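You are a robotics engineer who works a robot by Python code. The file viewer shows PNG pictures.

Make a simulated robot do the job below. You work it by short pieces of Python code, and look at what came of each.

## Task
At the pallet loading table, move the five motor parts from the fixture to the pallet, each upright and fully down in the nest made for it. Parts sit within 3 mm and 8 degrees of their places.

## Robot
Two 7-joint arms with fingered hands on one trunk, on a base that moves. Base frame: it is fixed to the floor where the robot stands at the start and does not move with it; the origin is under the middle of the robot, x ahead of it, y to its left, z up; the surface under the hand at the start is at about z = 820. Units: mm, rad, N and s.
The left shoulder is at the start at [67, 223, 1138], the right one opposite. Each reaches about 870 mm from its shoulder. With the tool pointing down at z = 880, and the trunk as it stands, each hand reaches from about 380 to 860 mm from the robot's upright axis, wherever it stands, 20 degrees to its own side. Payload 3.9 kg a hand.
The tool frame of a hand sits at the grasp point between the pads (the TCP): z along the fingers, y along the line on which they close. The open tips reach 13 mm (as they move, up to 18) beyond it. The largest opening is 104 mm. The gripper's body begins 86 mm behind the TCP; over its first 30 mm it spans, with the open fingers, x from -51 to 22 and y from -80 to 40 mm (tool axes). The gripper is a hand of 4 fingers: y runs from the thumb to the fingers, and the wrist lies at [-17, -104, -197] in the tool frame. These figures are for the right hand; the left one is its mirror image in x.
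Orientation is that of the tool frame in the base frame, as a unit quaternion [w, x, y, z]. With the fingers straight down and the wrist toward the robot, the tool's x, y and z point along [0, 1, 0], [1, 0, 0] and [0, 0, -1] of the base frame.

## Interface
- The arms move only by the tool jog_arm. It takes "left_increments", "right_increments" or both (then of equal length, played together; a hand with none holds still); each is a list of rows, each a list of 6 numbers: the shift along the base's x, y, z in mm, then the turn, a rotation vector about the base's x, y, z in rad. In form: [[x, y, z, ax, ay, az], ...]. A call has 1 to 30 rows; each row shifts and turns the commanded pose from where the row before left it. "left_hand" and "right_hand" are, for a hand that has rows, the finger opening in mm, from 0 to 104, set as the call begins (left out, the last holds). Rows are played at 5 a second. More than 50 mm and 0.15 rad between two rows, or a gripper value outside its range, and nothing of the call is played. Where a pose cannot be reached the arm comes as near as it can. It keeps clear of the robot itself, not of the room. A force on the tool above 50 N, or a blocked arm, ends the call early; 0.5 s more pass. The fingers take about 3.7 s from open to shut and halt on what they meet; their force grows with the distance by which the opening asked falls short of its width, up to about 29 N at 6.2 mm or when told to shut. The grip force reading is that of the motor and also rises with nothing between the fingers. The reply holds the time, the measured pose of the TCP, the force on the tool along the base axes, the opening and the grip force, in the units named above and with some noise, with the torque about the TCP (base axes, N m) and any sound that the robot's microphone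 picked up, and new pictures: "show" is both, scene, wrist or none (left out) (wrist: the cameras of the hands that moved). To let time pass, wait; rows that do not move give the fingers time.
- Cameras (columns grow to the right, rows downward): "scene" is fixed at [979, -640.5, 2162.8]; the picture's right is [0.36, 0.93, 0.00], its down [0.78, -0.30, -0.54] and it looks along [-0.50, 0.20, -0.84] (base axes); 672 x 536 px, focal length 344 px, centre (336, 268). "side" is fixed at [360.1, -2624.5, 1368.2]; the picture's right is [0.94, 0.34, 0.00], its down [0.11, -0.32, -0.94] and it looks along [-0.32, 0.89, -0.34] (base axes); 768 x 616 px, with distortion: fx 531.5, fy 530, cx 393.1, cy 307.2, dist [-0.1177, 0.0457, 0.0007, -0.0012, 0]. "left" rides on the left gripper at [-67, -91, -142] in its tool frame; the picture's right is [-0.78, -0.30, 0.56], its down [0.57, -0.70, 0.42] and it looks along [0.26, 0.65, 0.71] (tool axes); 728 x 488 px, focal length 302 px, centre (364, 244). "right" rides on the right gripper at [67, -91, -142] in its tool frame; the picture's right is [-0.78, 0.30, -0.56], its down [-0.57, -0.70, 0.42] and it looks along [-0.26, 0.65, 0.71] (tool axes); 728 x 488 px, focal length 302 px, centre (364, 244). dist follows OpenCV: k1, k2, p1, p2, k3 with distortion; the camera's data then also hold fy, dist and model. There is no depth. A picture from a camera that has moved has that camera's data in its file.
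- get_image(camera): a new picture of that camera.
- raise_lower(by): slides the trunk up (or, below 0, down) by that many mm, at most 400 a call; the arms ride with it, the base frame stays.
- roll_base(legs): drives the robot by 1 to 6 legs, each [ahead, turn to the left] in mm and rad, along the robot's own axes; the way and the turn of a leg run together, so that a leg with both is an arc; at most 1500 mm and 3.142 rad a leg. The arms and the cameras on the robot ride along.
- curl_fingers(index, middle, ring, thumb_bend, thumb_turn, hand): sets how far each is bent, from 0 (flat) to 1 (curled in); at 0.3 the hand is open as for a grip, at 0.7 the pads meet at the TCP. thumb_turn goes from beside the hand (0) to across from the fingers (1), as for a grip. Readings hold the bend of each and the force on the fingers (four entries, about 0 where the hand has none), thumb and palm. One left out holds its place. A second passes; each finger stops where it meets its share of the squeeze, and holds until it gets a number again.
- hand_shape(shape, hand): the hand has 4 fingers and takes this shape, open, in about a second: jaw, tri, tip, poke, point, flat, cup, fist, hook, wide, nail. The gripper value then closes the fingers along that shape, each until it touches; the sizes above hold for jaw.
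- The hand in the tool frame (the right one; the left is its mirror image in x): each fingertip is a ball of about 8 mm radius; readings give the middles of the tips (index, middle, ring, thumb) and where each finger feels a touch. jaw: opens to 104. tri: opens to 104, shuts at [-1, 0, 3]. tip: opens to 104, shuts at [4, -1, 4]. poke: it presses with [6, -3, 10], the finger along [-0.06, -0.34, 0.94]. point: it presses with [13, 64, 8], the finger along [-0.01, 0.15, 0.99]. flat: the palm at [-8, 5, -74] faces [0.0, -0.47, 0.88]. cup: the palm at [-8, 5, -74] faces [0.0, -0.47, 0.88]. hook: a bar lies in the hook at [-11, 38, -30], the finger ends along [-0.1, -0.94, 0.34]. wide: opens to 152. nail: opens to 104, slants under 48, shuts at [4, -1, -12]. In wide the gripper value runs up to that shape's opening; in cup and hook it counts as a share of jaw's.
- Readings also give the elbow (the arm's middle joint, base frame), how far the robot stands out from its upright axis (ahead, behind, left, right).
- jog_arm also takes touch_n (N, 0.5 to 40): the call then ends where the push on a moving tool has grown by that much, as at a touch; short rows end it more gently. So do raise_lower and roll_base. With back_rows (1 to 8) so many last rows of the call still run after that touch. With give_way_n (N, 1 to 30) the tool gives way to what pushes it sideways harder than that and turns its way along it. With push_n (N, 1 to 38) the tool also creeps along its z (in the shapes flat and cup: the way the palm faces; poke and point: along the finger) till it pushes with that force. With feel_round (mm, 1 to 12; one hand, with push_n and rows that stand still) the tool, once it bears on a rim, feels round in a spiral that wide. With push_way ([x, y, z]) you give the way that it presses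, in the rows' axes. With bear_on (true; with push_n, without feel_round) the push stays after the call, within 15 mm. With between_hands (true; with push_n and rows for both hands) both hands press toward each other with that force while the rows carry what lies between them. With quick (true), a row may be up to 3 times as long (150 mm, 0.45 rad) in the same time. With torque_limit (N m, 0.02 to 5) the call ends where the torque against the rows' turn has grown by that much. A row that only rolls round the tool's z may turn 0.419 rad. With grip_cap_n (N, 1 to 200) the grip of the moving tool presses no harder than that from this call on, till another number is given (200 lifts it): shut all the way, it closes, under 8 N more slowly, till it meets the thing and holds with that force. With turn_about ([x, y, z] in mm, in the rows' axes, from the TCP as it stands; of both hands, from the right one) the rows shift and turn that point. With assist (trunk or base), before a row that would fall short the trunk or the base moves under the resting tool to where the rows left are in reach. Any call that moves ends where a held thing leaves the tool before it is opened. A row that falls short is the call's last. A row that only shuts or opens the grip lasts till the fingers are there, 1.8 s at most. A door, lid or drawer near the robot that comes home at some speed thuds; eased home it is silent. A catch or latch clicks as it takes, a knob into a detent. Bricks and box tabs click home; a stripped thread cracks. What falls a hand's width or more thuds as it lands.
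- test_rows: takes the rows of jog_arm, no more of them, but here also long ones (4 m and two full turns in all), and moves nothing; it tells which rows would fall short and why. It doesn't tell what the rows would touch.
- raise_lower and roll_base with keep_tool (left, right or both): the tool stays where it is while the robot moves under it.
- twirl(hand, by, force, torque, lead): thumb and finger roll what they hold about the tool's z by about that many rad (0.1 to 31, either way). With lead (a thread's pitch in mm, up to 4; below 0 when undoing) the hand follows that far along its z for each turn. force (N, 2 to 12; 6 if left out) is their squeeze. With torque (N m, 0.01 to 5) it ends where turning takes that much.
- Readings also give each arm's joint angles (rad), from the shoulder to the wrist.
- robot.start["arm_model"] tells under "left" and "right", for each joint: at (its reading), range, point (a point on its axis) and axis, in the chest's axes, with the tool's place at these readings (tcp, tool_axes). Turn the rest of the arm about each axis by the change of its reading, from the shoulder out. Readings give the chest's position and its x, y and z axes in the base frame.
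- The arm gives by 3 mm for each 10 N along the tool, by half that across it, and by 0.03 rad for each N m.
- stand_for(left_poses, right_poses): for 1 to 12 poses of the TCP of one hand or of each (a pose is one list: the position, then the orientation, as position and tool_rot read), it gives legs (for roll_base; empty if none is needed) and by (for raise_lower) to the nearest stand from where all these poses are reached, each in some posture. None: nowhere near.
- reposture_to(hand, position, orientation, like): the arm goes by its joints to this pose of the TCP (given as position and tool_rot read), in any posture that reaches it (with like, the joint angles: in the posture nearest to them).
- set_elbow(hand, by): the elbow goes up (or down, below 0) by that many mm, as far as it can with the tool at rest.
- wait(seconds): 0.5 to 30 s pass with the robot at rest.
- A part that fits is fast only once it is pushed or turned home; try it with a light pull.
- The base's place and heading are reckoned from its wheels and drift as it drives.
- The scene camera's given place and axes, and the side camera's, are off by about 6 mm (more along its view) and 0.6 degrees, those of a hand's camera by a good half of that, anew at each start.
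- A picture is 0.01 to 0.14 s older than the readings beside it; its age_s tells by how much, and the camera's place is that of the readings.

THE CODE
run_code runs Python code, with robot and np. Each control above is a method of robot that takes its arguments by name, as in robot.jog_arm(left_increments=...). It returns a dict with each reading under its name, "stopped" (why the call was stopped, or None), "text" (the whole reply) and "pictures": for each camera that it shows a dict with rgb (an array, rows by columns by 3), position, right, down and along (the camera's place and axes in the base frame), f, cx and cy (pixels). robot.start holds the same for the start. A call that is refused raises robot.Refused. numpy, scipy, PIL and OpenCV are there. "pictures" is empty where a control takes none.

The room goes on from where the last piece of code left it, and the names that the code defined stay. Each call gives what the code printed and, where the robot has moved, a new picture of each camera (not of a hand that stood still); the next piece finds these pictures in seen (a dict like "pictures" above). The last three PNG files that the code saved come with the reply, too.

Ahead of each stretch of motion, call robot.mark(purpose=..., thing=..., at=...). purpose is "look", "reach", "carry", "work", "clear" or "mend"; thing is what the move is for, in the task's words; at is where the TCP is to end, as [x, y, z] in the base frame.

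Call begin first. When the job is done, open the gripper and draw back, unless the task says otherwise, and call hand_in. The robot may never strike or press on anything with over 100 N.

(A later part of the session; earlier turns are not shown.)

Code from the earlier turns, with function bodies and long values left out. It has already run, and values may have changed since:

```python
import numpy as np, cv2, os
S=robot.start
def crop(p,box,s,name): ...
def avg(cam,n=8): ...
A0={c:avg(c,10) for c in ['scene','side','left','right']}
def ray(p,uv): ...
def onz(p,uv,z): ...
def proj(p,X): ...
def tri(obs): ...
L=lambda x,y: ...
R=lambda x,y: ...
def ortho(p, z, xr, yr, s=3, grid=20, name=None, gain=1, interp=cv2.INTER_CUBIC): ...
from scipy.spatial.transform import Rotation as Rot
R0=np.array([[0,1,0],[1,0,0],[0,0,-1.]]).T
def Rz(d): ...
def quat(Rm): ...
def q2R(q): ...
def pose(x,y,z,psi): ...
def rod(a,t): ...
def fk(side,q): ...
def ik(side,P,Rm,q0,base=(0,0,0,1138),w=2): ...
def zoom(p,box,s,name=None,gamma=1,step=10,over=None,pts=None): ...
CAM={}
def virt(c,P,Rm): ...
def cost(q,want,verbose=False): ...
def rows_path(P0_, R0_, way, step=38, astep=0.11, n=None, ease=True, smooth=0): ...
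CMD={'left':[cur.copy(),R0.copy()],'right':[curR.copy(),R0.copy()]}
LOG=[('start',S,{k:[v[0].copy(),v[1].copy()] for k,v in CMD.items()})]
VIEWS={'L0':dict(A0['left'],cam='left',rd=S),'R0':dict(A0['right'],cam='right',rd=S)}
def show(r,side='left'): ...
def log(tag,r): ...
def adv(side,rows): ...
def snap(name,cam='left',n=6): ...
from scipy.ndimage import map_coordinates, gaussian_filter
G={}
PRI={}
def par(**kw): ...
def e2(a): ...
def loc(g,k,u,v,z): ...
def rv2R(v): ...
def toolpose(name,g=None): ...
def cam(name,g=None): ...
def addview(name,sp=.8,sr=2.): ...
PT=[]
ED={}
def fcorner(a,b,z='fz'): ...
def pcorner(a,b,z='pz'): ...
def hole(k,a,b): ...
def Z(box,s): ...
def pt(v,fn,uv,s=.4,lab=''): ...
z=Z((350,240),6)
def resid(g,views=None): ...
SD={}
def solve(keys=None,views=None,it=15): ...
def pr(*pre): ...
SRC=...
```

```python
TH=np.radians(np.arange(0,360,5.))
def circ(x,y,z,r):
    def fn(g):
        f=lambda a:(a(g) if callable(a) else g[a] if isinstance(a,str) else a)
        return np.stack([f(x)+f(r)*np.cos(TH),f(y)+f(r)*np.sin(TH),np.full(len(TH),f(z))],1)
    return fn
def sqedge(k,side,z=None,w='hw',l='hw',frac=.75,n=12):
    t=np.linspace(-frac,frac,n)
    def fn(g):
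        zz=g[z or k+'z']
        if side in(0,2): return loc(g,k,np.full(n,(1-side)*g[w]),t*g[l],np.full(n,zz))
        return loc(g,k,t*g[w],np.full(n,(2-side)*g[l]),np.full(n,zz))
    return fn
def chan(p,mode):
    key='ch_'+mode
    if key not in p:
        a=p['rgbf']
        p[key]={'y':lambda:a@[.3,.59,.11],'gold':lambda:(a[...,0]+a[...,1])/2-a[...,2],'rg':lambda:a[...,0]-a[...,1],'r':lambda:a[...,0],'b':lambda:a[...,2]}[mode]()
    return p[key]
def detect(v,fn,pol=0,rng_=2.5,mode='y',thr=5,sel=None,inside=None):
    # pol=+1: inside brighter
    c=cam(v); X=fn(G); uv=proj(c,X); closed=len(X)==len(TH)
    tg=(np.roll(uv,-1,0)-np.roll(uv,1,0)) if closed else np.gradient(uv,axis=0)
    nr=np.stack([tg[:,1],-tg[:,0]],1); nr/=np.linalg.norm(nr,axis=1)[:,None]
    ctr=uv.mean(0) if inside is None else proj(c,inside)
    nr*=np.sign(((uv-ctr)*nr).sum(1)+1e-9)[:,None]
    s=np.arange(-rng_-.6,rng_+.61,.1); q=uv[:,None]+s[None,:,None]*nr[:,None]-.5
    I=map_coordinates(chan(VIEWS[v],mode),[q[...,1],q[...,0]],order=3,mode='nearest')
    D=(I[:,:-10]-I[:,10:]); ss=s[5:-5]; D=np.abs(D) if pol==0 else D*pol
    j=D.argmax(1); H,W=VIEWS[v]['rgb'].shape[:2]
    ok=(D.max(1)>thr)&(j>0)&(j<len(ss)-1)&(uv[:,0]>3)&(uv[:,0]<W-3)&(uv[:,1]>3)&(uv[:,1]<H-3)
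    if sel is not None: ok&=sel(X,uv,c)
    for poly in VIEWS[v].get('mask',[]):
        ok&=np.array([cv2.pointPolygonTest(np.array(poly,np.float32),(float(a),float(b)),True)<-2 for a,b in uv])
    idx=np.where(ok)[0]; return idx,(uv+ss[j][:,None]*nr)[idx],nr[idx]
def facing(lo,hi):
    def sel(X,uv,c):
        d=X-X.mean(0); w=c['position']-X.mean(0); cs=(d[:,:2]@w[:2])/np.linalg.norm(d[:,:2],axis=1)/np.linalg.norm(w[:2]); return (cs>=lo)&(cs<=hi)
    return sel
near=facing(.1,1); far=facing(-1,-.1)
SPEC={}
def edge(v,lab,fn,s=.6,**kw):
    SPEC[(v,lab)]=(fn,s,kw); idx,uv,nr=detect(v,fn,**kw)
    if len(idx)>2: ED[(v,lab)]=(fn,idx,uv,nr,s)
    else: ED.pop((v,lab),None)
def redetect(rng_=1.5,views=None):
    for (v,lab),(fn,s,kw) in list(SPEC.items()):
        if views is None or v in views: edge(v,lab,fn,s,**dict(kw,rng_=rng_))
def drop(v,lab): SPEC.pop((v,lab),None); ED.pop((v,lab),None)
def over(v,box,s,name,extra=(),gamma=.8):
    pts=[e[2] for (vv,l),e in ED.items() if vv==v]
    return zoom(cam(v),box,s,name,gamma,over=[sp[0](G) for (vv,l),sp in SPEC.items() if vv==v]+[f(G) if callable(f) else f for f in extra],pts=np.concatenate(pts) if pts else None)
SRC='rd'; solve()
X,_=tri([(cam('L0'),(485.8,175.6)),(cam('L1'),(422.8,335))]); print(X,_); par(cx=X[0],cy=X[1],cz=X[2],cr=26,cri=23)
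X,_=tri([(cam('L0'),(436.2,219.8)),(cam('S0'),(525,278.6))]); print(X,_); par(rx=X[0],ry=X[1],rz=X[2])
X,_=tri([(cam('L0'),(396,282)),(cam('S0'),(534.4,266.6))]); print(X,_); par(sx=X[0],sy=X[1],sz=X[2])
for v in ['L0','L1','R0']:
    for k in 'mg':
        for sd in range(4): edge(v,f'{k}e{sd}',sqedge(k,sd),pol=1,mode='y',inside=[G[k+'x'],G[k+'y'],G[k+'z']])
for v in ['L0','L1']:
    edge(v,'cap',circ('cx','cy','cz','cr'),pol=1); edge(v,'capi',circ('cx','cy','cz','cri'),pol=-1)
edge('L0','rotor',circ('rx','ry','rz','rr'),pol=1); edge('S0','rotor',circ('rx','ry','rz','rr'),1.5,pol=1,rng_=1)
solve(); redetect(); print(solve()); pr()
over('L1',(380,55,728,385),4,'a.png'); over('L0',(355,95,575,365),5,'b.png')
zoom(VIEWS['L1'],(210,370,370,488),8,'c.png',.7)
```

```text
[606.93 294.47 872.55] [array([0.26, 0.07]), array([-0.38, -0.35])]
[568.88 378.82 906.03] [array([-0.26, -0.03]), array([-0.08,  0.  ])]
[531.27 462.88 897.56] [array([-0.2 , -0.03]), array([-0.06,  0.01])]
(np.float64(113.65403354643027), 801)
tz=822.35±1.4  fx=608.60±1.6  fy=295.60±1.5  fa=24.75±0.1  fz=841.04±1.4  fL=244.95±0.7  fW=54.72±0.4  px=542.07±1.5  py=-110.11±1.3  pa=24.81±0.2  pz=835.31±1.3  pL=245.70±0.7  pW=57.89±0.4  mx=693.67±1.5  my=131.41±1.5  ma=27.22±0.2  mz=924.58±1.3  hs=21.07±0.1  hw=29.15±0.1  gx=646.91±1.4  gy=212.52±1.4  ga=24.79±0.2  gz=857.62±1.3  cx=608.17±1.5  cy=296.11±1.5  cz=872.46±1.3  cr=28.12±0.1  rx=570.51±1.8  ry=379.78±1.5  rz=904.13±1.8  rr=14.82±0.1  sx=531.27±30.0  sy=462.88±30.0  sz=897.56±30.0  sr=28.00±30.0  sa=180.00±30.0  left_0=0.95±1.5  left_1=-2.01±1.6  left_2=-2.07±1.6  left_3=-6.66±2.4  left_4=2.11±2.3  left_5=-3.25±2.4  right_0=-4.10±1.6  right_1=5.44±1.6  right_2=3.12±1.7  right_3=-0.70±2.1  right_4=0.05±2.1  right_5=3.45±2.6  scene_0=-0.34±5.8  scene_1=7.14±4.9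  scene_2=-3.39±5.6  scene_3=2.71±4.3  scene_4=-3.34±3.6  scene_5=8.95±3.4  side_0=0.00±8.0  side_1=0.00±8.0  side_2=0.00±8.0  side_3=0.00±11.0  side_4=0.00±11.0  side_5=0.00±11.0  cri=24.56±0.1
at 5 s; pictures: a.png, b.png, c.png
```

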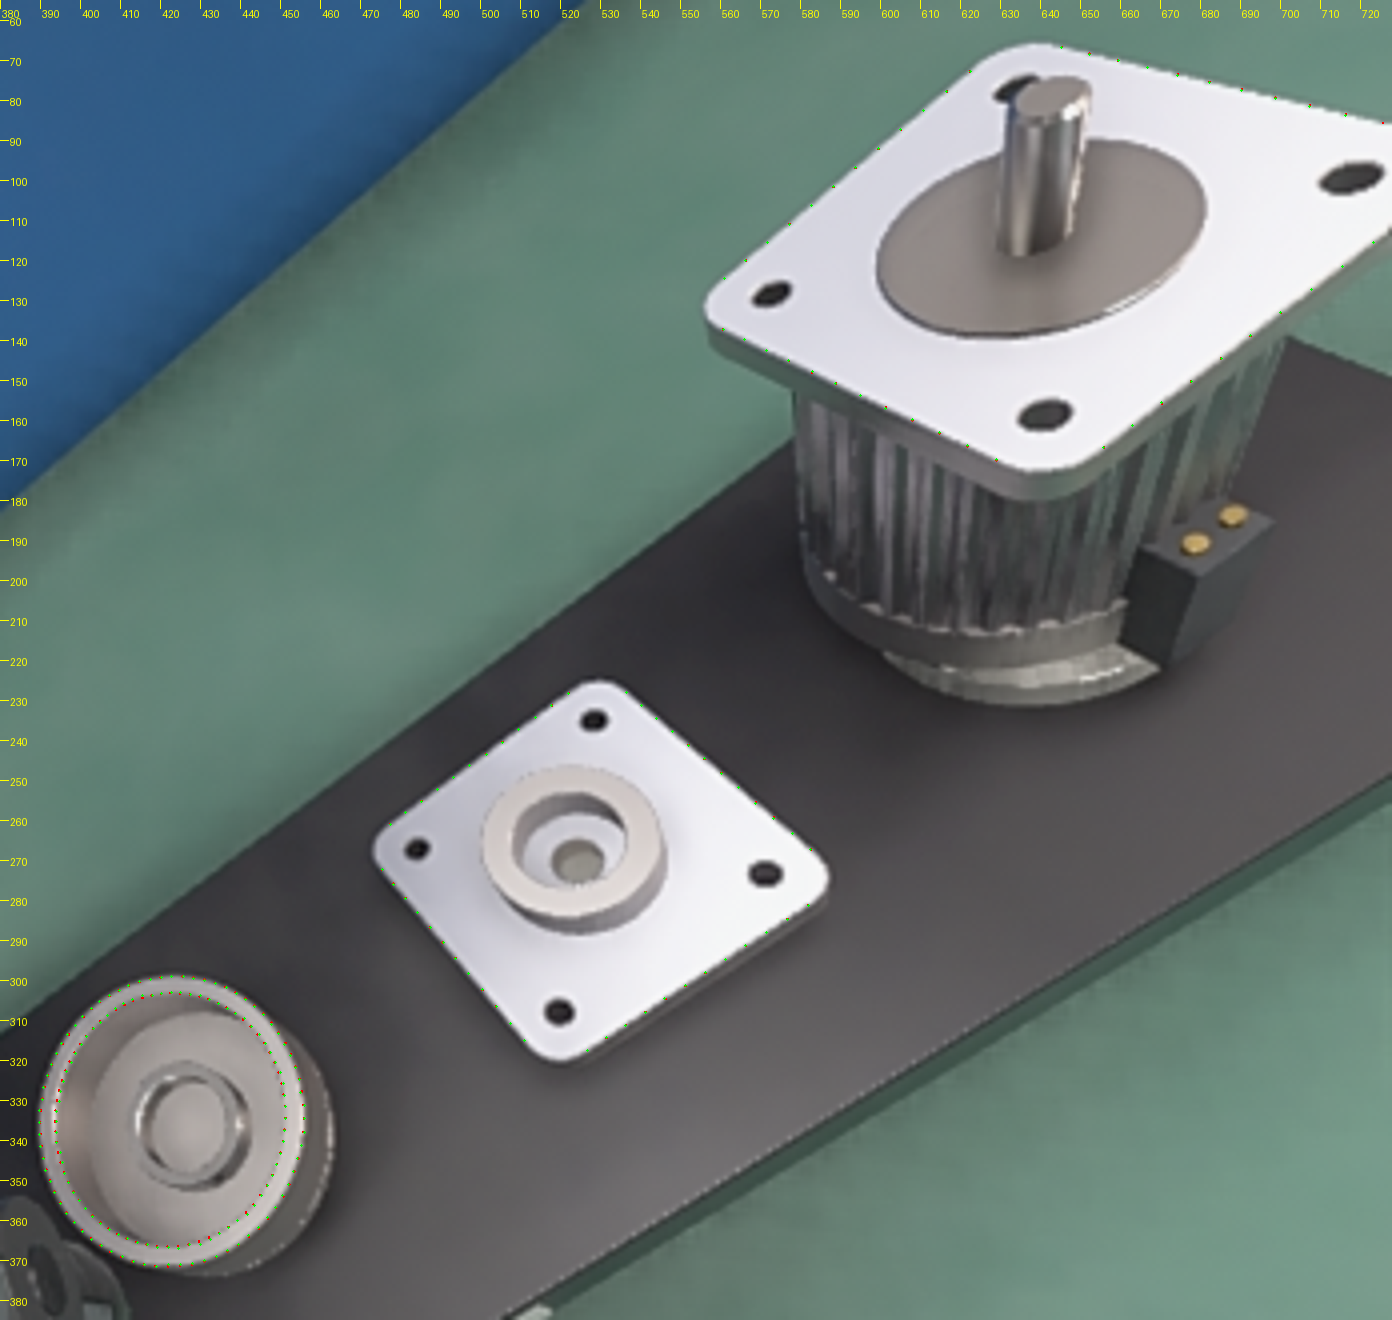

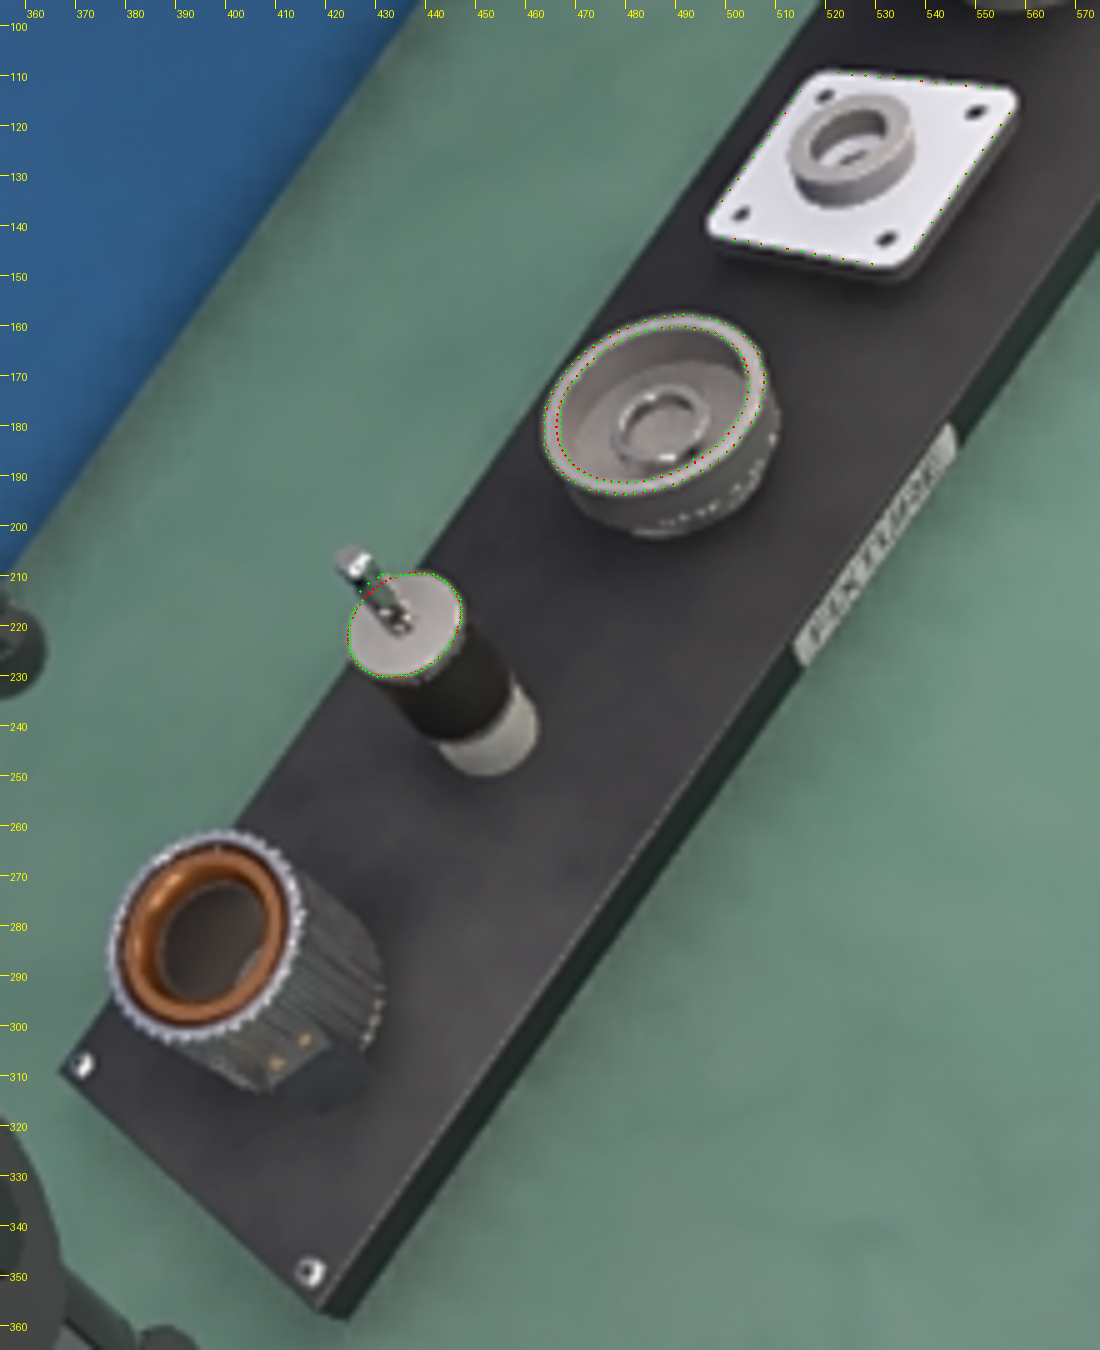

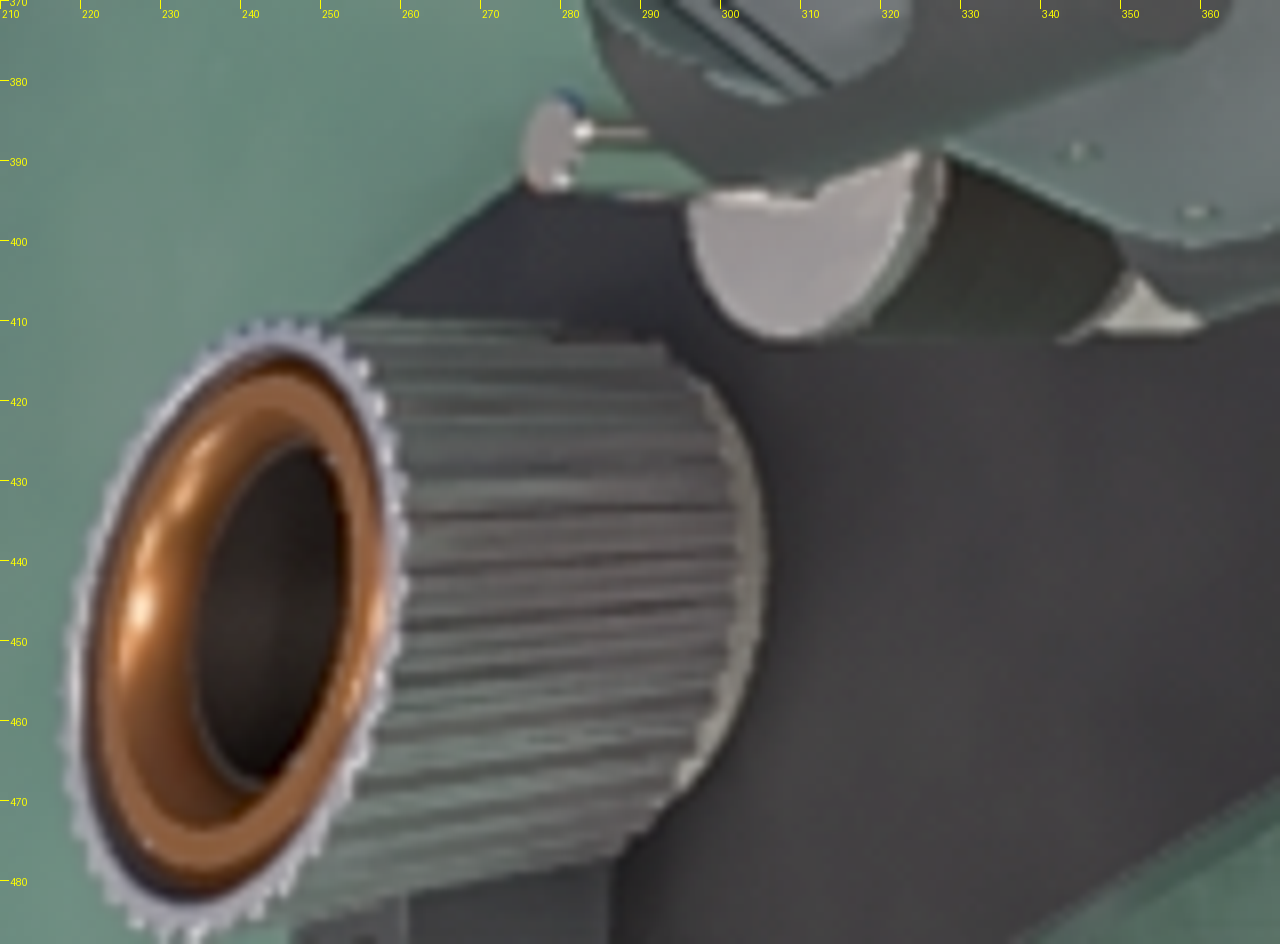

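```python
VIEWS['S1']['cam']='scene'
# fixture parts
par(sri=24.5,czb=856,rzs=927,rzb=863)
edge('L1','rotor',circ('rx','ry','rz','rr'),pol=1,sel=lambda X,uv,c:uv[:,1]>396)
for v in ['L0','L1']:
    edge(v,'stat',circ('sx','sy','sz','sr'),pol=1,mode='b',rng_=3); edge(v,'stati',circ('sx','sy','sz','sri'),pol=-1,mode='b',rng_=3)
pt('L1',lambda g:np.array([g['rx'],g['ry'],g['rzs']]),(279,388.2),.6); pt('L0',lambda g:np.array([g['rx'],g['ry'],g['rzs']]),(425.3,207),.6)
edge('L1','capb',circ('cx','cy','czb','cr'),1.5,pol=1,sel=facing(.4,1))
# stator terminals
par(tu=-30,tv=4.5,tzs=878,sa=0,tum=-30,tvm=3,tzm=880)
z=Z((355,195),7); pt('L0',lambda g:loc(g,'s',g['tu'],g['tv'],g['tzs']),z(386,789),.3); pt('L0',lambda g:loc(g,'s',g['tu'],-g['tv'],g['tzs']),z(427,756),.3)
z=Z((545,55),6); pt('L1',lambda g:loc(g,'m',g['tum'],g['tvm'],g['tzm']),z(804,814),.3); pt('L1',lambda g:loc(g,'m',g['tum'],-g['tvm'],g['tzm']),z(860,771),.3)
z=Z((510,0),7); pt('L0',lambda g:loc(g,'m',g['tum'],g['tvm'],g['tzm']),z(501,417),.4); pt('L0',lambda g:loc(g,'m',g['tum'],-g['tvm'],g['tzm']),z(517,392),.4)
PRI['tu']=(-31,2)
# nests
for i,k in enumerate('ABCDE'):
    X=loc(G,'p',0,(2-i)*92,0); par(**{k+'x':X[0],k+'y':X[1]})
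par(Az=853,Ar=35,Ari=29,Aa=115,Apu=31,Apv=9,Apz=875,Bz=850,Br=17,Ba=5,Bpu=29.7,Bpz=872,Cz=845,Cr=36,Cri=29,Ca=259,Cpu=31,Cpv=12,Cpz=862,Cz2=868,Cr2=15,Dz=848,Dr=22,Dri=14,Ez=857,Er=12,Eri=5)
def pin(k,sg,z): return lambda g:loc(g,k,g[k+'pu'],sg*g[k+'pv'],g[z])
def bpin(sg,z): return lambda g:loc(g,'B',sg*g['Bpu'],0,g[z])
z=Z((78,290),8)
pt('R1',pin('A',-1,'Apz'),z(127,999),.6);pt('R1',pin('A',1,'Apz'),z(198,1066),.6);pt('R1',pin('A',-1,'pz'),z(251,913),.8)
pt('R1',pin('C',1,'Cpz'),z(533,218),.6);pt('R1',pin('C',-1,'Cpz'),z(603,369),.6);pt('R1',pin('C',1,'pz'),z(669,153),.8);pt('R1',pin('C',-1,'pz'),z(737,296),.8)
pt('R1',bpin(1,'Bpz'),z(175,536),.5);pt('R1',bpin(-1,'Bpz'),z(381,824),.5)
ax=lambda k,zk:(lambda g:np.array([g[k+'x'],g[k+'y'],g[zk]]))
pt('R1',ax('B','Bz'),z(378,620),1);pt('R1',ax('C','Cz2'),z(398,343),1);pt('R1',ax('A','Az'),z(253,905),1.5)
z=Z((135,120),7); pt('R1',ax('D','Dz'),z(193,1089),1);pt('R1',ax('E','Ez'),z(307,666),1)
z=Z((0,330),3.4); pt('R0',pin('C',1,'Cpz'),z(982,306),.6);pt('R0',pin('C',-1,'Cpz'),z(931,392),.6);pt('R0',bpin(1,'Bpz'),z(576,181),.6);pt('R0',bpin(-1,'Bpz'),z(407,455),.6);pt('R0',ax('C','Cz2'),z(882,283),1)
print(solve())
for v in ['R1','S1']:
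    s_=.7 if v=='R1' else 1.5
    for k in 'ABDE': edge(v,k+'top',circ(k+'x',k+'y',k+'z',k+'r'),s_,pol=1,mode='gold',sel=far,rng_=2)
    for k in 'ABCDE': edge(v,k+'bot',circ(k+'x',k+'y','pz',k+'r'),s_,pol=-1,mode='b',sel=near,rng_=2)
edge('R0','Ctop',circ('Cx','Cy','Cz','Cr'),pol=1,mode='gold',thr=20,rng_=3);edge('R0','Ctopi',circ('Cx','Cy','Cz','Cri'),pol=-1,mode='gold',thr=20,rng_=3);edge('R0','Cpost',circ('Cx','Cy','Cz2','Cr2'),pol=1,mode='gold',thr=20,rng_=3)
edge('R1','Ctop',circ('Cx','Cy','Cz','Cr'),pol=1,mode='gold',sel=lambda X,uv,c:far(X,uv,c)&(uv[:,0]>140),rng_=3)
solve(); redetect(); print(solve()); pr()
over('R1',(78,190,218,445),5.5,'a.png',extra=[circ('Dx','Dy','Dz','Dri'),circ('Ex','Ey','Ez','Eri'),circ('Ax','Ay','Az','Ari')])
```

```text
(np.float64(188.7734736049005), 1189)
(np.float64(257.88979553764534), 1974)
tz=822.49±1.3  fx=608.85±1.6  fy=295.73±1.5  fa=24.81±0.1  fz=841.22±1.3  fL=244.45±0.7  fW=54.64±0.4  px=542.68±1.5  py=-109.60±1.3  pa=24.82±0.1  pz=835.61±1.2  pL=245.58±0.7  pW=57.85±0.4  mx=693.84±1.4  my=131.92±1.4  ma=27.25±0.2  mz=924.61±1.3  hs=21.01±0.1  hw=29.07±0.1  gx=647.28±1.4  gy=212.77±1.4  ga=24.82±0.2  gz=857.66±1.3  cx=608.60±1.4  cy=296.19±1.4  cz=872.39±1.3  cr=28.08±0.1  rx=569.96±1.5  ry=379.69±1.5  rz=905.26±1.3  rr=14.68±0.1  sx=531.46±1.6  sy=463.06±1.6  sz=898.95±1.4  sr=27.37±0.1  sa=5.08±1.6  left_0=0.76±1.4  left_1=-1.48±1.6  left_2=-1.43±1.5  left_3=-6.74±2.3  left_4=1.43±2.2  left_5=-3.73±2.3  right_0=-3.21±1.5  right_1=5.88±1.5  right_2=3.82±1.6  right_3=-0.29±1.9  right_4=0.34±2.0  right_5=2.70±2.4  scene_0=-0.84±5.5  scene_1=7.33±4.6  scene_2=-2.38±5.1  scene_3=1.46±3.9  scene_4=-3.47±3.4  scene_5=7.55±2.7  side_0=0.00±8.0  side_1=0.00±8.0  side_2=0.00±8.0  side_3=0.00±11.0  side_4=0.00±11.0  side_5=0.00±11.0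  cri=24.52±0.1  sri=24.68±0.1  czb=854.84±1.6  rzs=937.12±1.4  rzb=863.00±30.0  tu=-31.55±1.8  tv=4.70±0.3  tzs=881.80±3.7  tum=-31.57±0.2  tvm=2.99±0.1  tzm=881.73±1.3  Ax=464.93±1.4  Ay=58.40±1.5  Bx=503.75±1.4  By=-25.80±1.3  Cx=542.45±1.4  Cy=-109.42±1.3  Dx=581.42±1.5  Dy=-193.10±1.5  Ex=620.06±1.5  Ey=-277.21±1.5  Az=848.69±1.4  Ar=36.00±0.4  Ari=29.00±30.0  Aa=113.69±1.7  Apu=33.58±2.7  Apv=9.60±0.6  Apz=857.52±1.6  Bz=847.38±1.3  Br=15.60±0.3  Ba=4.47±0.6  Bpu=29.75±0.3  Bpz=862.92±1.3  Cz=844.85±1.3  Cr=35.95±0.1  Cri=28.42±0.1  Ca=260.20±0.5  Cpu=31.56±0.4  Cpv=12.54±0.3  Cpz=857.97±1.3  Cz2=865.67±1.3  Cr2=13.85±0.1  Dz=847.53±1.4  Dr=20.57±0.3  Dri=14.00±30.0  Ez=858.04±1.4  Er=10.47±0.3  Eri=5.00±30.0
at 5 s; pictures: a.png
```

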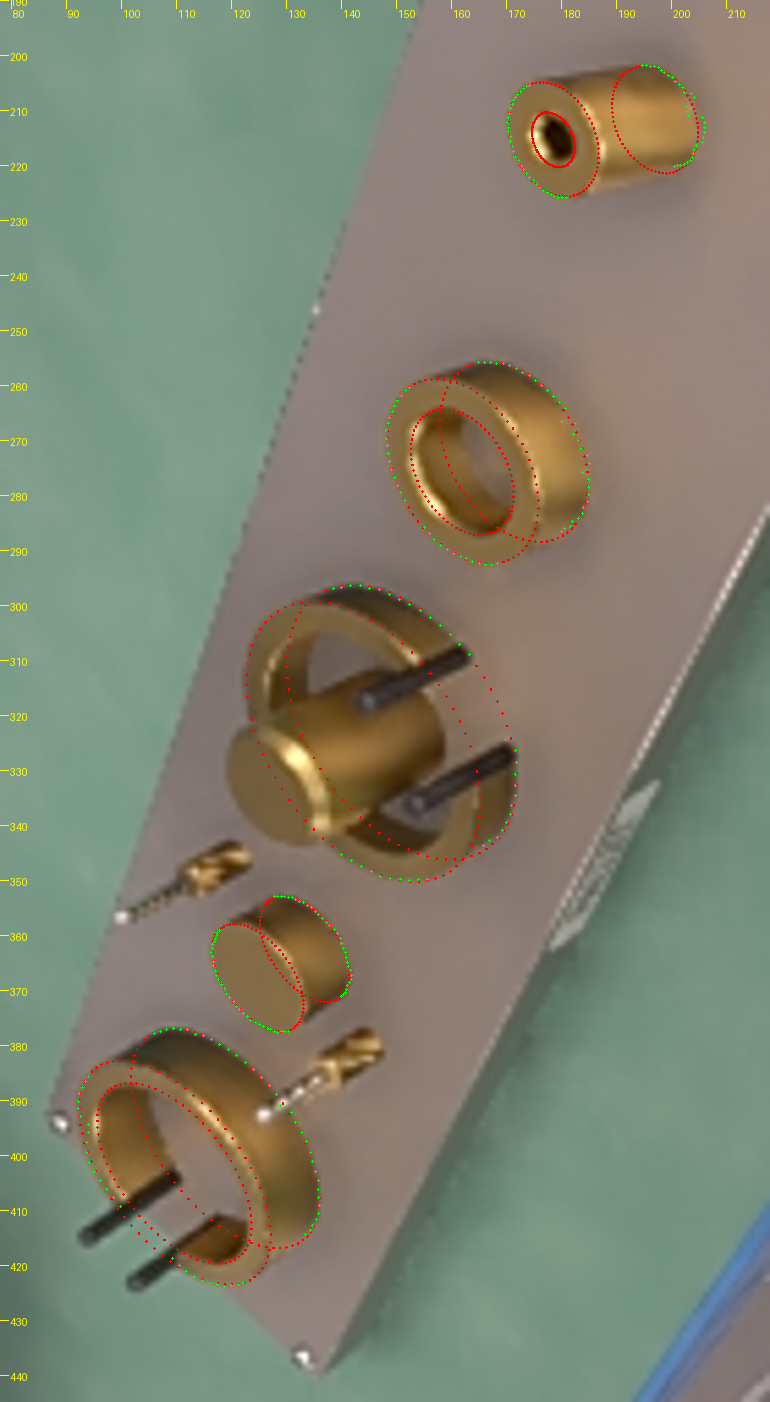

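```python
def last(): return LOG[-1][1]
def move(way,tag,step=38,smooth=25,n=None,astep=.11,rel='cmd',pad=0,**kw):
    rows=rows_path(*CMD['left'],way,step=step,astep=astep,n=n,smooth=smooth)+[[0.]*6]*pad
    r=robot.jog_arm(left_increments=rows,**kw); adv('left',rows); log(tag,r); brief(r,tag); return r
def jog(rows,tag,**kw):
    rows=[[float(x) for x in w] for w in rows]
    r=robot.jog_arm(left_increments=rows,**kw); adv('left',rows); log(tag,r); brief(r,tag); return r
STD=set(S.keys())|{"left joints allow a turn about the tool's z of","right joints allow a turn about the tool's z of"}
def brief(r,tag=''):
    print(f"[{tag}] t={r['clock']} stop={r['stopped']} pos={r['left_position']} cmd={CMD['left'][0].round(1)} rot={r['left_tool_rot']} F={r['left_contact_force']} T={r['left_wrist_torque']} w={r['left_grip_width']} gf={r['left_grasp_force']} ff={r['left_finger forces']}")
    print('    tips',r['left_fingertips'],'elbow',r['left_elbow'],'chest',r['chest position'],{k:v for k,v in r.items() if k not in STD})
def tilt(Rt): return Rot.from_matrix(Rt@R0.T@Rz(-yaw(Rt))).as_rotvec()[:2]*1000
def yaw(Rt): return np.degrees(np.arctan2(Rt[1,1],Rt[0,1]))
def cmp(v):
    p=VIEWS[v]; M=np.stack([p['right'],p['down'],p['along']],1); Rt=M@CAM['left'][1].T; P=p['position']-Rt@CAM['left'][0]; r=p['rd']
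    f,Rf,_=fk('left',r['left_joint angles']); Rc=np.array(r['chest axes']).T; f=Rc@f+r['chest position']; Rf=Rc@Rf; Rr=q2R(r['left_tool_rot'])
    print(v,'rd',r['left_position'],tilt(Rr).round(1),round(yaw(Rr),2),'| pic',(P-r['left_position']).round(2),tilt(Rt).round(1),round(yaw(Rt),2),'| fk',(f-r['left_position']).round(2),tilt(Rf).round(1),round(yaw(Rf),2),'| cmd',(p['cmd'][0]-r['left_position']).round(2) if p.get('cmd') else None)
robot.mark(purpose='reach',thing='motor part: end cap',at=[608.6,296.2,867.5])
r=move([((609.2,296.9,867.2),Rz(20)@R0)],'down cap',step=25,left_hand=72)
snap('L2'); 
for v in ['L0','L1','L2']: cmp(v)
if r['stopped'] is None and max(r['left_finger forces'])<.5:
    r=jog([[0]*6],'close cap',left_hand=0,grip_cap_n=15); snap('L3'); cmp('L3')
```

```text
[down cap] t=6.3 stop=None pos=[608.7, 297.0, 866.2] cmd=[609.2 296.9 867.2] rot=[-0.001, 0.573, 0.82, -0.002] F=[0.7, -0.3, 0.7] T=[-0.02, -0.02, -0.02] w=70.6 gf=0.1 ff=[0.0, 0.2, 0.0, 0.0, 0.0, 0.1]
    tips [[-10.7, 43.8, 4.2], [11.6, 43.8, 4.1], [30.1, -7.5, -54.2], [-0.4, -44.9, 3.5]] elbow [204.0, 453.8, 1018.5] chest [0.6, -0.4, 1137.7] {}
L0 rd [425.5, 431.6, 1068.0] [-1.4  1.4] -0.0 | pic [0.1  0.6  2.59] [-1.4  1.4] 0.0 | fk [-0.09  0.46  0.69] [-0.4 -1.4] 0.02 | cmd None
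L1 rd [611.2, 294.0, 955.6] [-4.9  3.4] 20.11 | pic [-0.75  0.71  1.01] [-5.5  3. ] 20.19 | fk [0.32 0.34 0.44] [-4.6  1.3] 20.14 | cmd [ 0.8  1.  -0.6]
L2 rd [608.7, 297.0, 866.2] [-2.1  3.9] 20.11 | pic [-0.87  1.38  0.36] [-5.   4.2] 20.1 | fk [0.29 1.13 0.79] [-1.8  1.4] 20.12 | cmd [ 0.5 -0.1  1. ]
[close cap] t=8.2 stop=None pos=[608.8, 297.2, 866.5] cmd=[609.2 296.9 867.2] rot=[0.0, 0.573, 0.82, -0.002] F=[0.1, 0.1, 0.1] T=[-0.03, 0.0, -0.01] w=46.8 gf=15.1 ff=[7.0, 7.6, 0.0, 0.0, 14.1, 0.0]
    tips [[-10.3, 32.3, 3.7], [10.8, 30.1, 3.8], [30.0, -6.6, -60.1], [0.3, -33.0, 2.5]] elbow [204.0, 453.8, 1018.5] chest [0.6, -0.4, 1137.7] {'left_mean force': [0.17, 0.24, -0.13], 'left_touch': [[-9.6, 26.2, 3.9], [10.3, 25.5, 3.0], None, [-0.5, -26.7, 2.7]], 'right_mean force': [0.09, 0.16, 0.15]}
L3 rd [608.8, 297.2, 866.5] [-3.3  2.3] 20.11 | pic [-0.89  1.37  0.38] [-5.3  3.4] 20.13 | fk [0.7  0.04 1.86] [-4.  -2.3] 20.0 | cmd [ 0.4 -0.3  0.7]
at 8 s; pictures: scene, left, side
```

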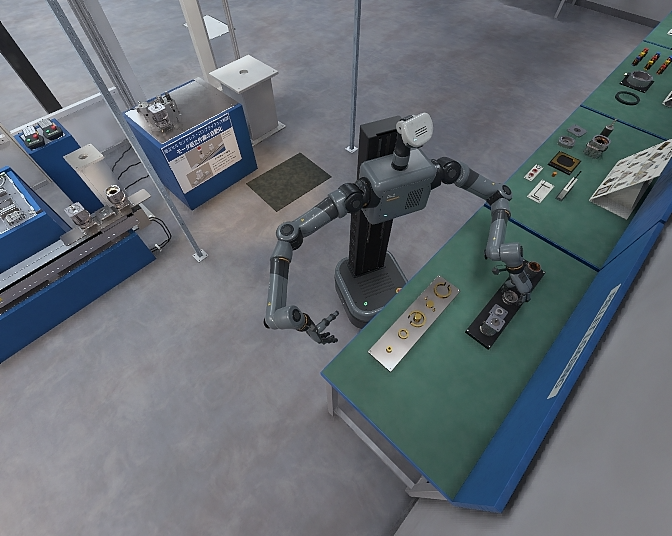

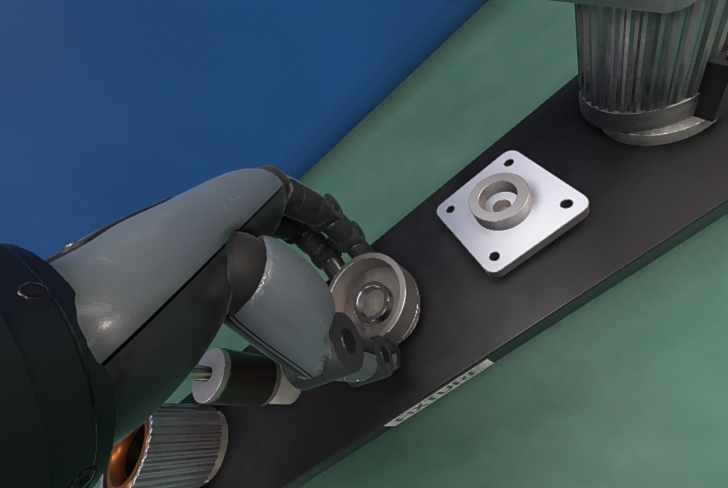

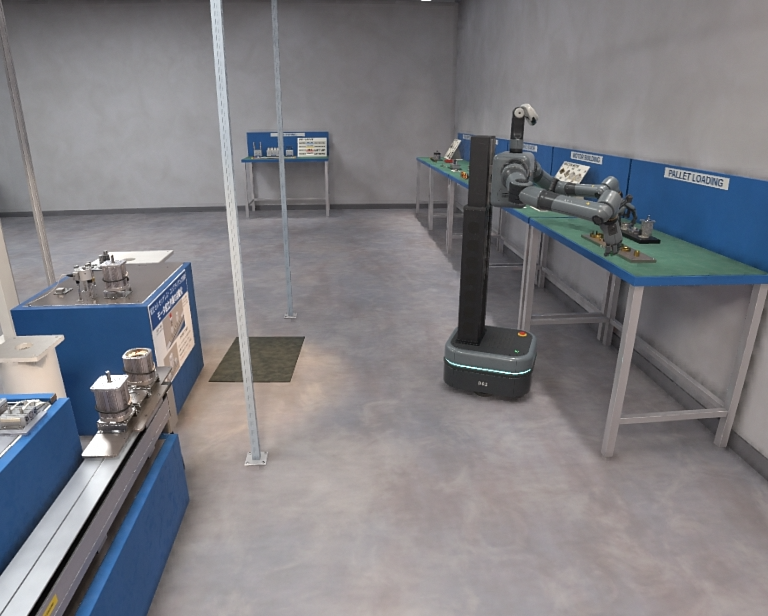

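```python
HAND=[(0,240),(60,245),(150,200),(265,160),(300,180),(345,205),(375,240),(372,255),(345,268),(332,280),(338,312),(362,330),(366,345),(415,368),(422,400),(420,435),(395,435),(350,412),(325,392),(290,390),(270,360),(225,335),(170,400),(115,445),(110,488),(0,488)]
par(hr=2.4)
def holec(k,a,b):
    return circ(lambda g:hole(k,a,b)(g)[0],lambda g:hole(k,a,b)(g)[1],k+'z','hr')
def blob(v,uv,R=7):
    a=chan(VIEWS[v],'y'); u,w=uv
    for it in range(3):
        x0,y0=int(round(u))-R,int(round(w))-R; b=a[y0:y0+2*R,x0:x0+2*R]
        yy,xx=np.mgrid[:2*R,:2*R]+.5; m=np.hypot(xx+x0-u,yy+y0-w)<R-.5
        lo,hi=b[m].min(),np.percentile(b[m],85); wt=np.clip(((lo+.7*(hi-lo))-b)/(.4*(hi-lo)),0,1)*m
        u,w=x0+(wt*xx).sum()/wt.sum(),y0+(wt*yy).sum()/wt.sum()
    return np.array([u,w])
def vkeys(v): return [f'v{v}_{i}' for i in range(6)]
def add_sq(v,k,R=9,holes=((1,1),(1,-1),(-1,1),(-1,-1))):
    for ab in holes: pt(v,hole(k,*ab),blob(v,proj(cam(v),hole(k,*ab)(G)),R),.2)
    solve(vkeys(v),[v])
    for sd in range(4): edge(v,f'{k}e{sd}',sqedge(k,sd),pol=1,mode='y',inside=[G[k+'x'],G[k+'y'],G[k+'z']])
for v in ['L2','L3']:
    addview(v); VIEWS[v]['mask']=[HAND]; add_sq(v,'g')
    edge(v,'rotor',circ('rx','ry','rz','rr'),pol=1,sel=lambda X,uv,c:uv[:,1]>382)
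edge('L2','cap',circ('cx','cy','cz','cr'),pol=1); edge('L2','capi',circ('cx','cy','cz','cri'),pol=-1)
# held part: frame at the top face, axes = tool axes flipped to z up
FL=R0.copy()
def heldT(h,g):
    return np.array([g[h+'_x'],g[h+'_y'],g[h+'_z']]), rv2R(np.array([g[h+'_rx'],g[h+'_ry'],0])/1000)@FL.T@Rz_(g[h+'_a'])
def Rz_(d): c,s=np.cos(np.radians(d)),np.sin(np.radians(d)); return np.array([[c,-s,0],[s,c,0],[0,0,1]])
def heldW(v,h,g=None):
    g=g or G; P,Rt=toolpose(v,g); o,Rh=heldT(h,g); return P+Rt@o,Rt@Rh
def held(v,h,local):
    def fn(g):
        o,Rw=heldW(v,h,g); X=local(g) if callable(local) else np.asarray(local,float); return o+X@Rw.T
    return fn
def newheld(h,x=0,y=0,z=0,a=0,st=30): par(**{h+'_x':(x,5),h+'_y':(y,5),h+'_z':(z,5),h+'_rx':(0,st),h+'_ry':(0,st),h+'_a':(a,10)})
def hkeys(h): return [h+s for s in ['_x','_y','_z','_rx','_ry','_a']]
solve(); redetect(); print(solve()); pr('left','c','v','tz','pz','D')
def intool(v,X): P,Rt=toolpose(v); return Rt.T@(np.array(X)-P)
c0=intool('L2',[G['cx'],G['cy'],G['cz']]); print('cap in tool before closing',c0)
newheld('h3',*c0)
edge('L3','hcap',held('L3','h3',circ(0,0,0,'cr')),pol=1); edge('L3','hcapi',held('L3','h3',circ(0,0,0,'cri')),pol=-1)
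solve(hkeys('h3'),['L3']); redetect(views=['L3']); solve(hkeys('h3'),['L3']); pr('h3'); print(heldW('L3','h3'))
over('L2',(180,140,600,420),3.5,'a.png'); over('L3',(300,220,440,400),6,'b.png')
```

```text
(np.float64(275.5812629057583), 2208)
tz=822.29±1.3  pz=835.43±1.2  cx=608.81±1.4  cy=296.57±1.3  cz=872.32±1.3  cr=28.06±0.1  left_0=0.86±1.2  left_1=-1.32±1.5  left_2=-1.83±1.4  left_3=-7.10±2.0  left_4=0.83±1.8  left_5=-3.77±2.0  vL0_0=-0.21±0.7  vL0_1=0.17±0.7  vL0_2=-0.04±0.6  vL0_3=-0.09±1.4  vL0_4=1.23±1.5  vL0_5=0.21±1.2  vL1_0=0.22±0.4  vL1_1=-0.01±0.4  vL1_2=-0.20±0.4  vL1_3=-0.05±1.3  vL1_4=0.23±1.4  vL1_5=-0.66±1.1  vR0_0=0.97±0.7  vR0_1=0.40±0.7  vR0_2=-0.63±0.7  vR0_3=0.23±1.7  vR0_4=-1.10±1.7  vR0_5=0.01±1.7  vR1_0=-0.72±0.7  vR1_1=-0.38±0.8  vR1_2=0.40±0.7  vR1_3=1.14±1.7  vR1_4=0.63±1.7  vR1_5=0.29±1.6  cri=24.54±0.1  czb=854.60±1.6  tzs=881.75±3.7  tzm=881.53±1.3  Dx=581.65±1.4  Dy=-193.03±1.5  Dz=847.30±1.4  Dr=20.60±0.3  Dri=14.00±30.0  vL2_0=-0.02±0.4  vL2_1=-0.06±0.4  vL2_2=0.23±0.4  vL2_3=0.58±1.5  vL2_4=-0.54±1.6  vL2_5=0.62±1.2  vL3_0=-0.03±0.4  vL3_1=-0.01±0.4  vL3_2=0.25±0.4  vL3_3=-0.31±1.6  vL3_4=-0.37±1.6  vL3_5=0.53±1.2
cap in tool before closing [-0.41 -0.03 -5.89]
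h3_x=-0.39±0.4  h3_y=0.46±0.9  h3_z=-4.36±1.4  h3_rx=-10.67±15.3  h3_ry=8.04±10.1  h3_a=0.01±10.0
(array([609.36, 297.01, 871.11]), array([[ 0.94, -0.34, -0.  ],
       [ 0.34,  0.94, -0.01],
       [ 0.01,  0.  ,  1.  ]]))
at 8 s; pictures: a.png, b.png
```

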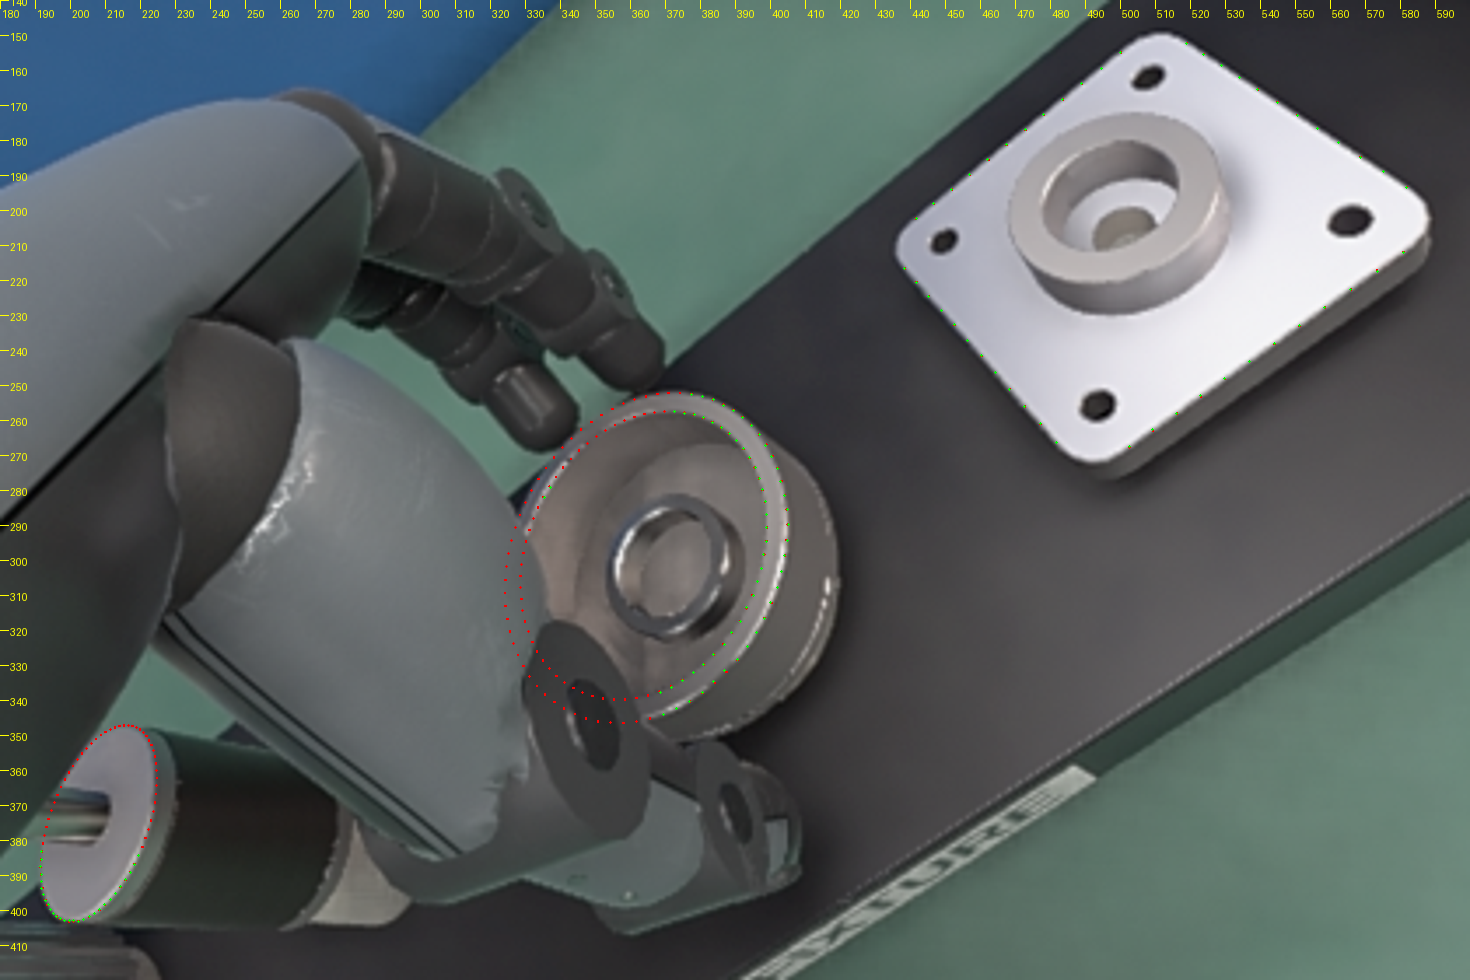

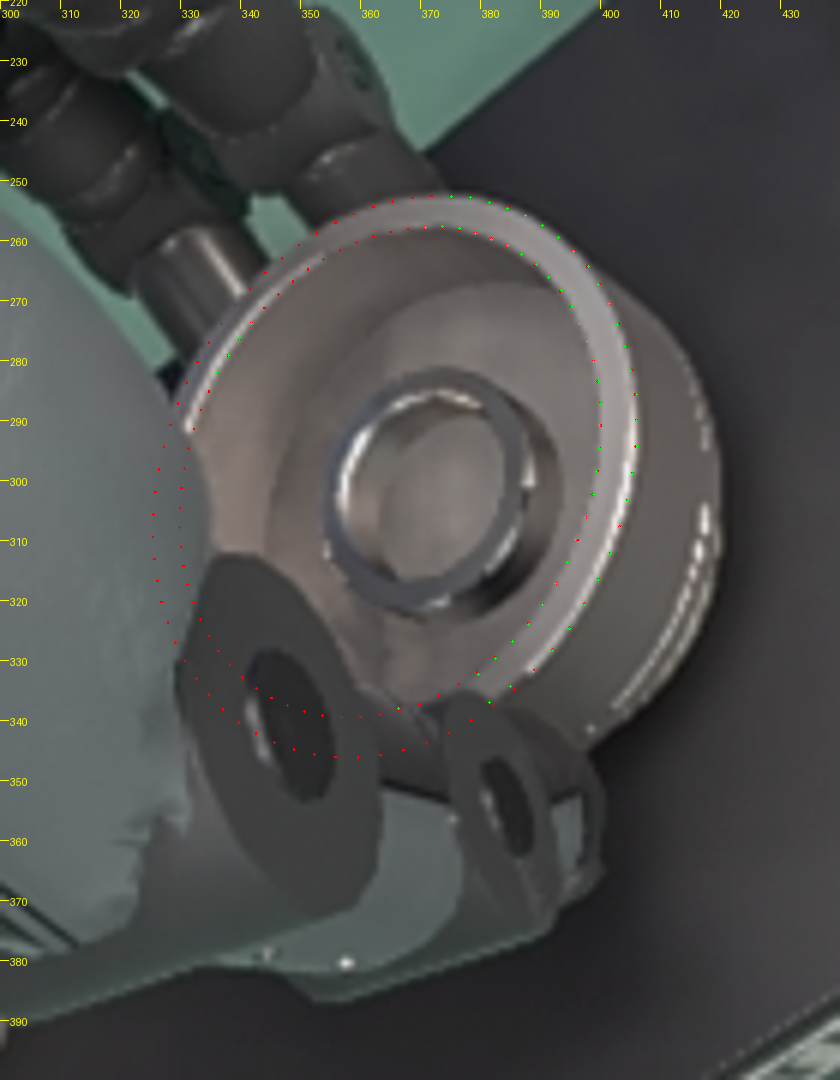

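```python
def Ry(psi): return Rz(psi)@R0
way=[((609.2,296.9,915),Ry(20)),((565,140,945),Ry(8)),((575,-130,925),Ry(-12)),((581.8,-193,915),Ry(-15)),((581.8,-193,897),Ry(-15))]
rows=rows_path(*CMD['left'],way,step=36,smooth=18); print(len(rows)); print((CMD['left'][0]+np.cumsum(np.array(rows)[:,:3],0)).round(1).tolist())
t=robot.test_rows(left_increments=rows)['text']; print(t)
if t.startswith('every row'):
    robot.mark(purpose='carry',thing='motor part: end cap',at=[581.7,-193,860.5])
    r=jog(rows,'carry cap'); snap('L4'); snap('R4','right'); cmp('L4'); print(r['right_position'])
```

```text
18
[[609.2, 296.9, 879.2], [608.9, 295.8, 905.0], [602.3, 272.3, 919.7], [593.0, 239.2, 926.0], [583.6, 206.2, 932.3], [574.3, 173.1, 938.7], [566.4, 139.8, 943.8], [566.3, 105.1, 942.4], [567.6, 70.3, 939.8], [568.9, 35.4, 937.3], [570.2, 0.5, 934.7], [571.5, -34.4, 932.1], [572.7, -69.2, 929.5], [574.0, -104.1, 926.9], [576.0, -138.7, 923.5], [579.6, -172.6, 918.2], [581.6, -191.0, 907.2], [581.8, -193.0, 897.0]]
every row is in reach
left fingertips at the last pose, as now bent (base frame): [[610.0, -210.0, 894.0], [613.0, -189.0, 894.0], [582.0, -161.0, 958.0], [549.0, -184.0, 895.0]]
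[carry cap] t=12.3 stop=None pos=[581.6, -191.9, 895.6] cmd=[ 581.8 -193.   897. ] rot=[-0.001, 0.793, 0.61, 0.001] F=[0.6, -1.0, -0.2] T=[0.01, 0.02, 0.0] w=46.7 gf=15.1 ff=[7.0, 7.0, 0.1, 0.0, 13.9, 0.1]
    tips [[-10.3, 32.3, 3.7], [10.8, 30.1, 3.8], [30.0, -4.1, -64.7], [0.3, -33.0, 2.5]] elbow [351.6, 171.2, 1037.9] chest [0.7, -1.7, 1137.9] {'left_touch': [[-8.6, 26.9, 3.6], [9.5, 25.6, 3.5], None, [-1.6, -27.4, 3.6]]}
L4 rd [581.6, -191.9, 895.6] [ 2.8 -0.4] -14.86 | pic [-0.22  0.64  1.57] [0.3 3.2] -14.72 | fk [-0.06 -1.68  1.55] [1.2 0.6] -14.79 | cmd [ 0.2 -1.1  1.4]
[489.8, -453.0, 936.0]
at 12 s; pictures: scene, left, side
```

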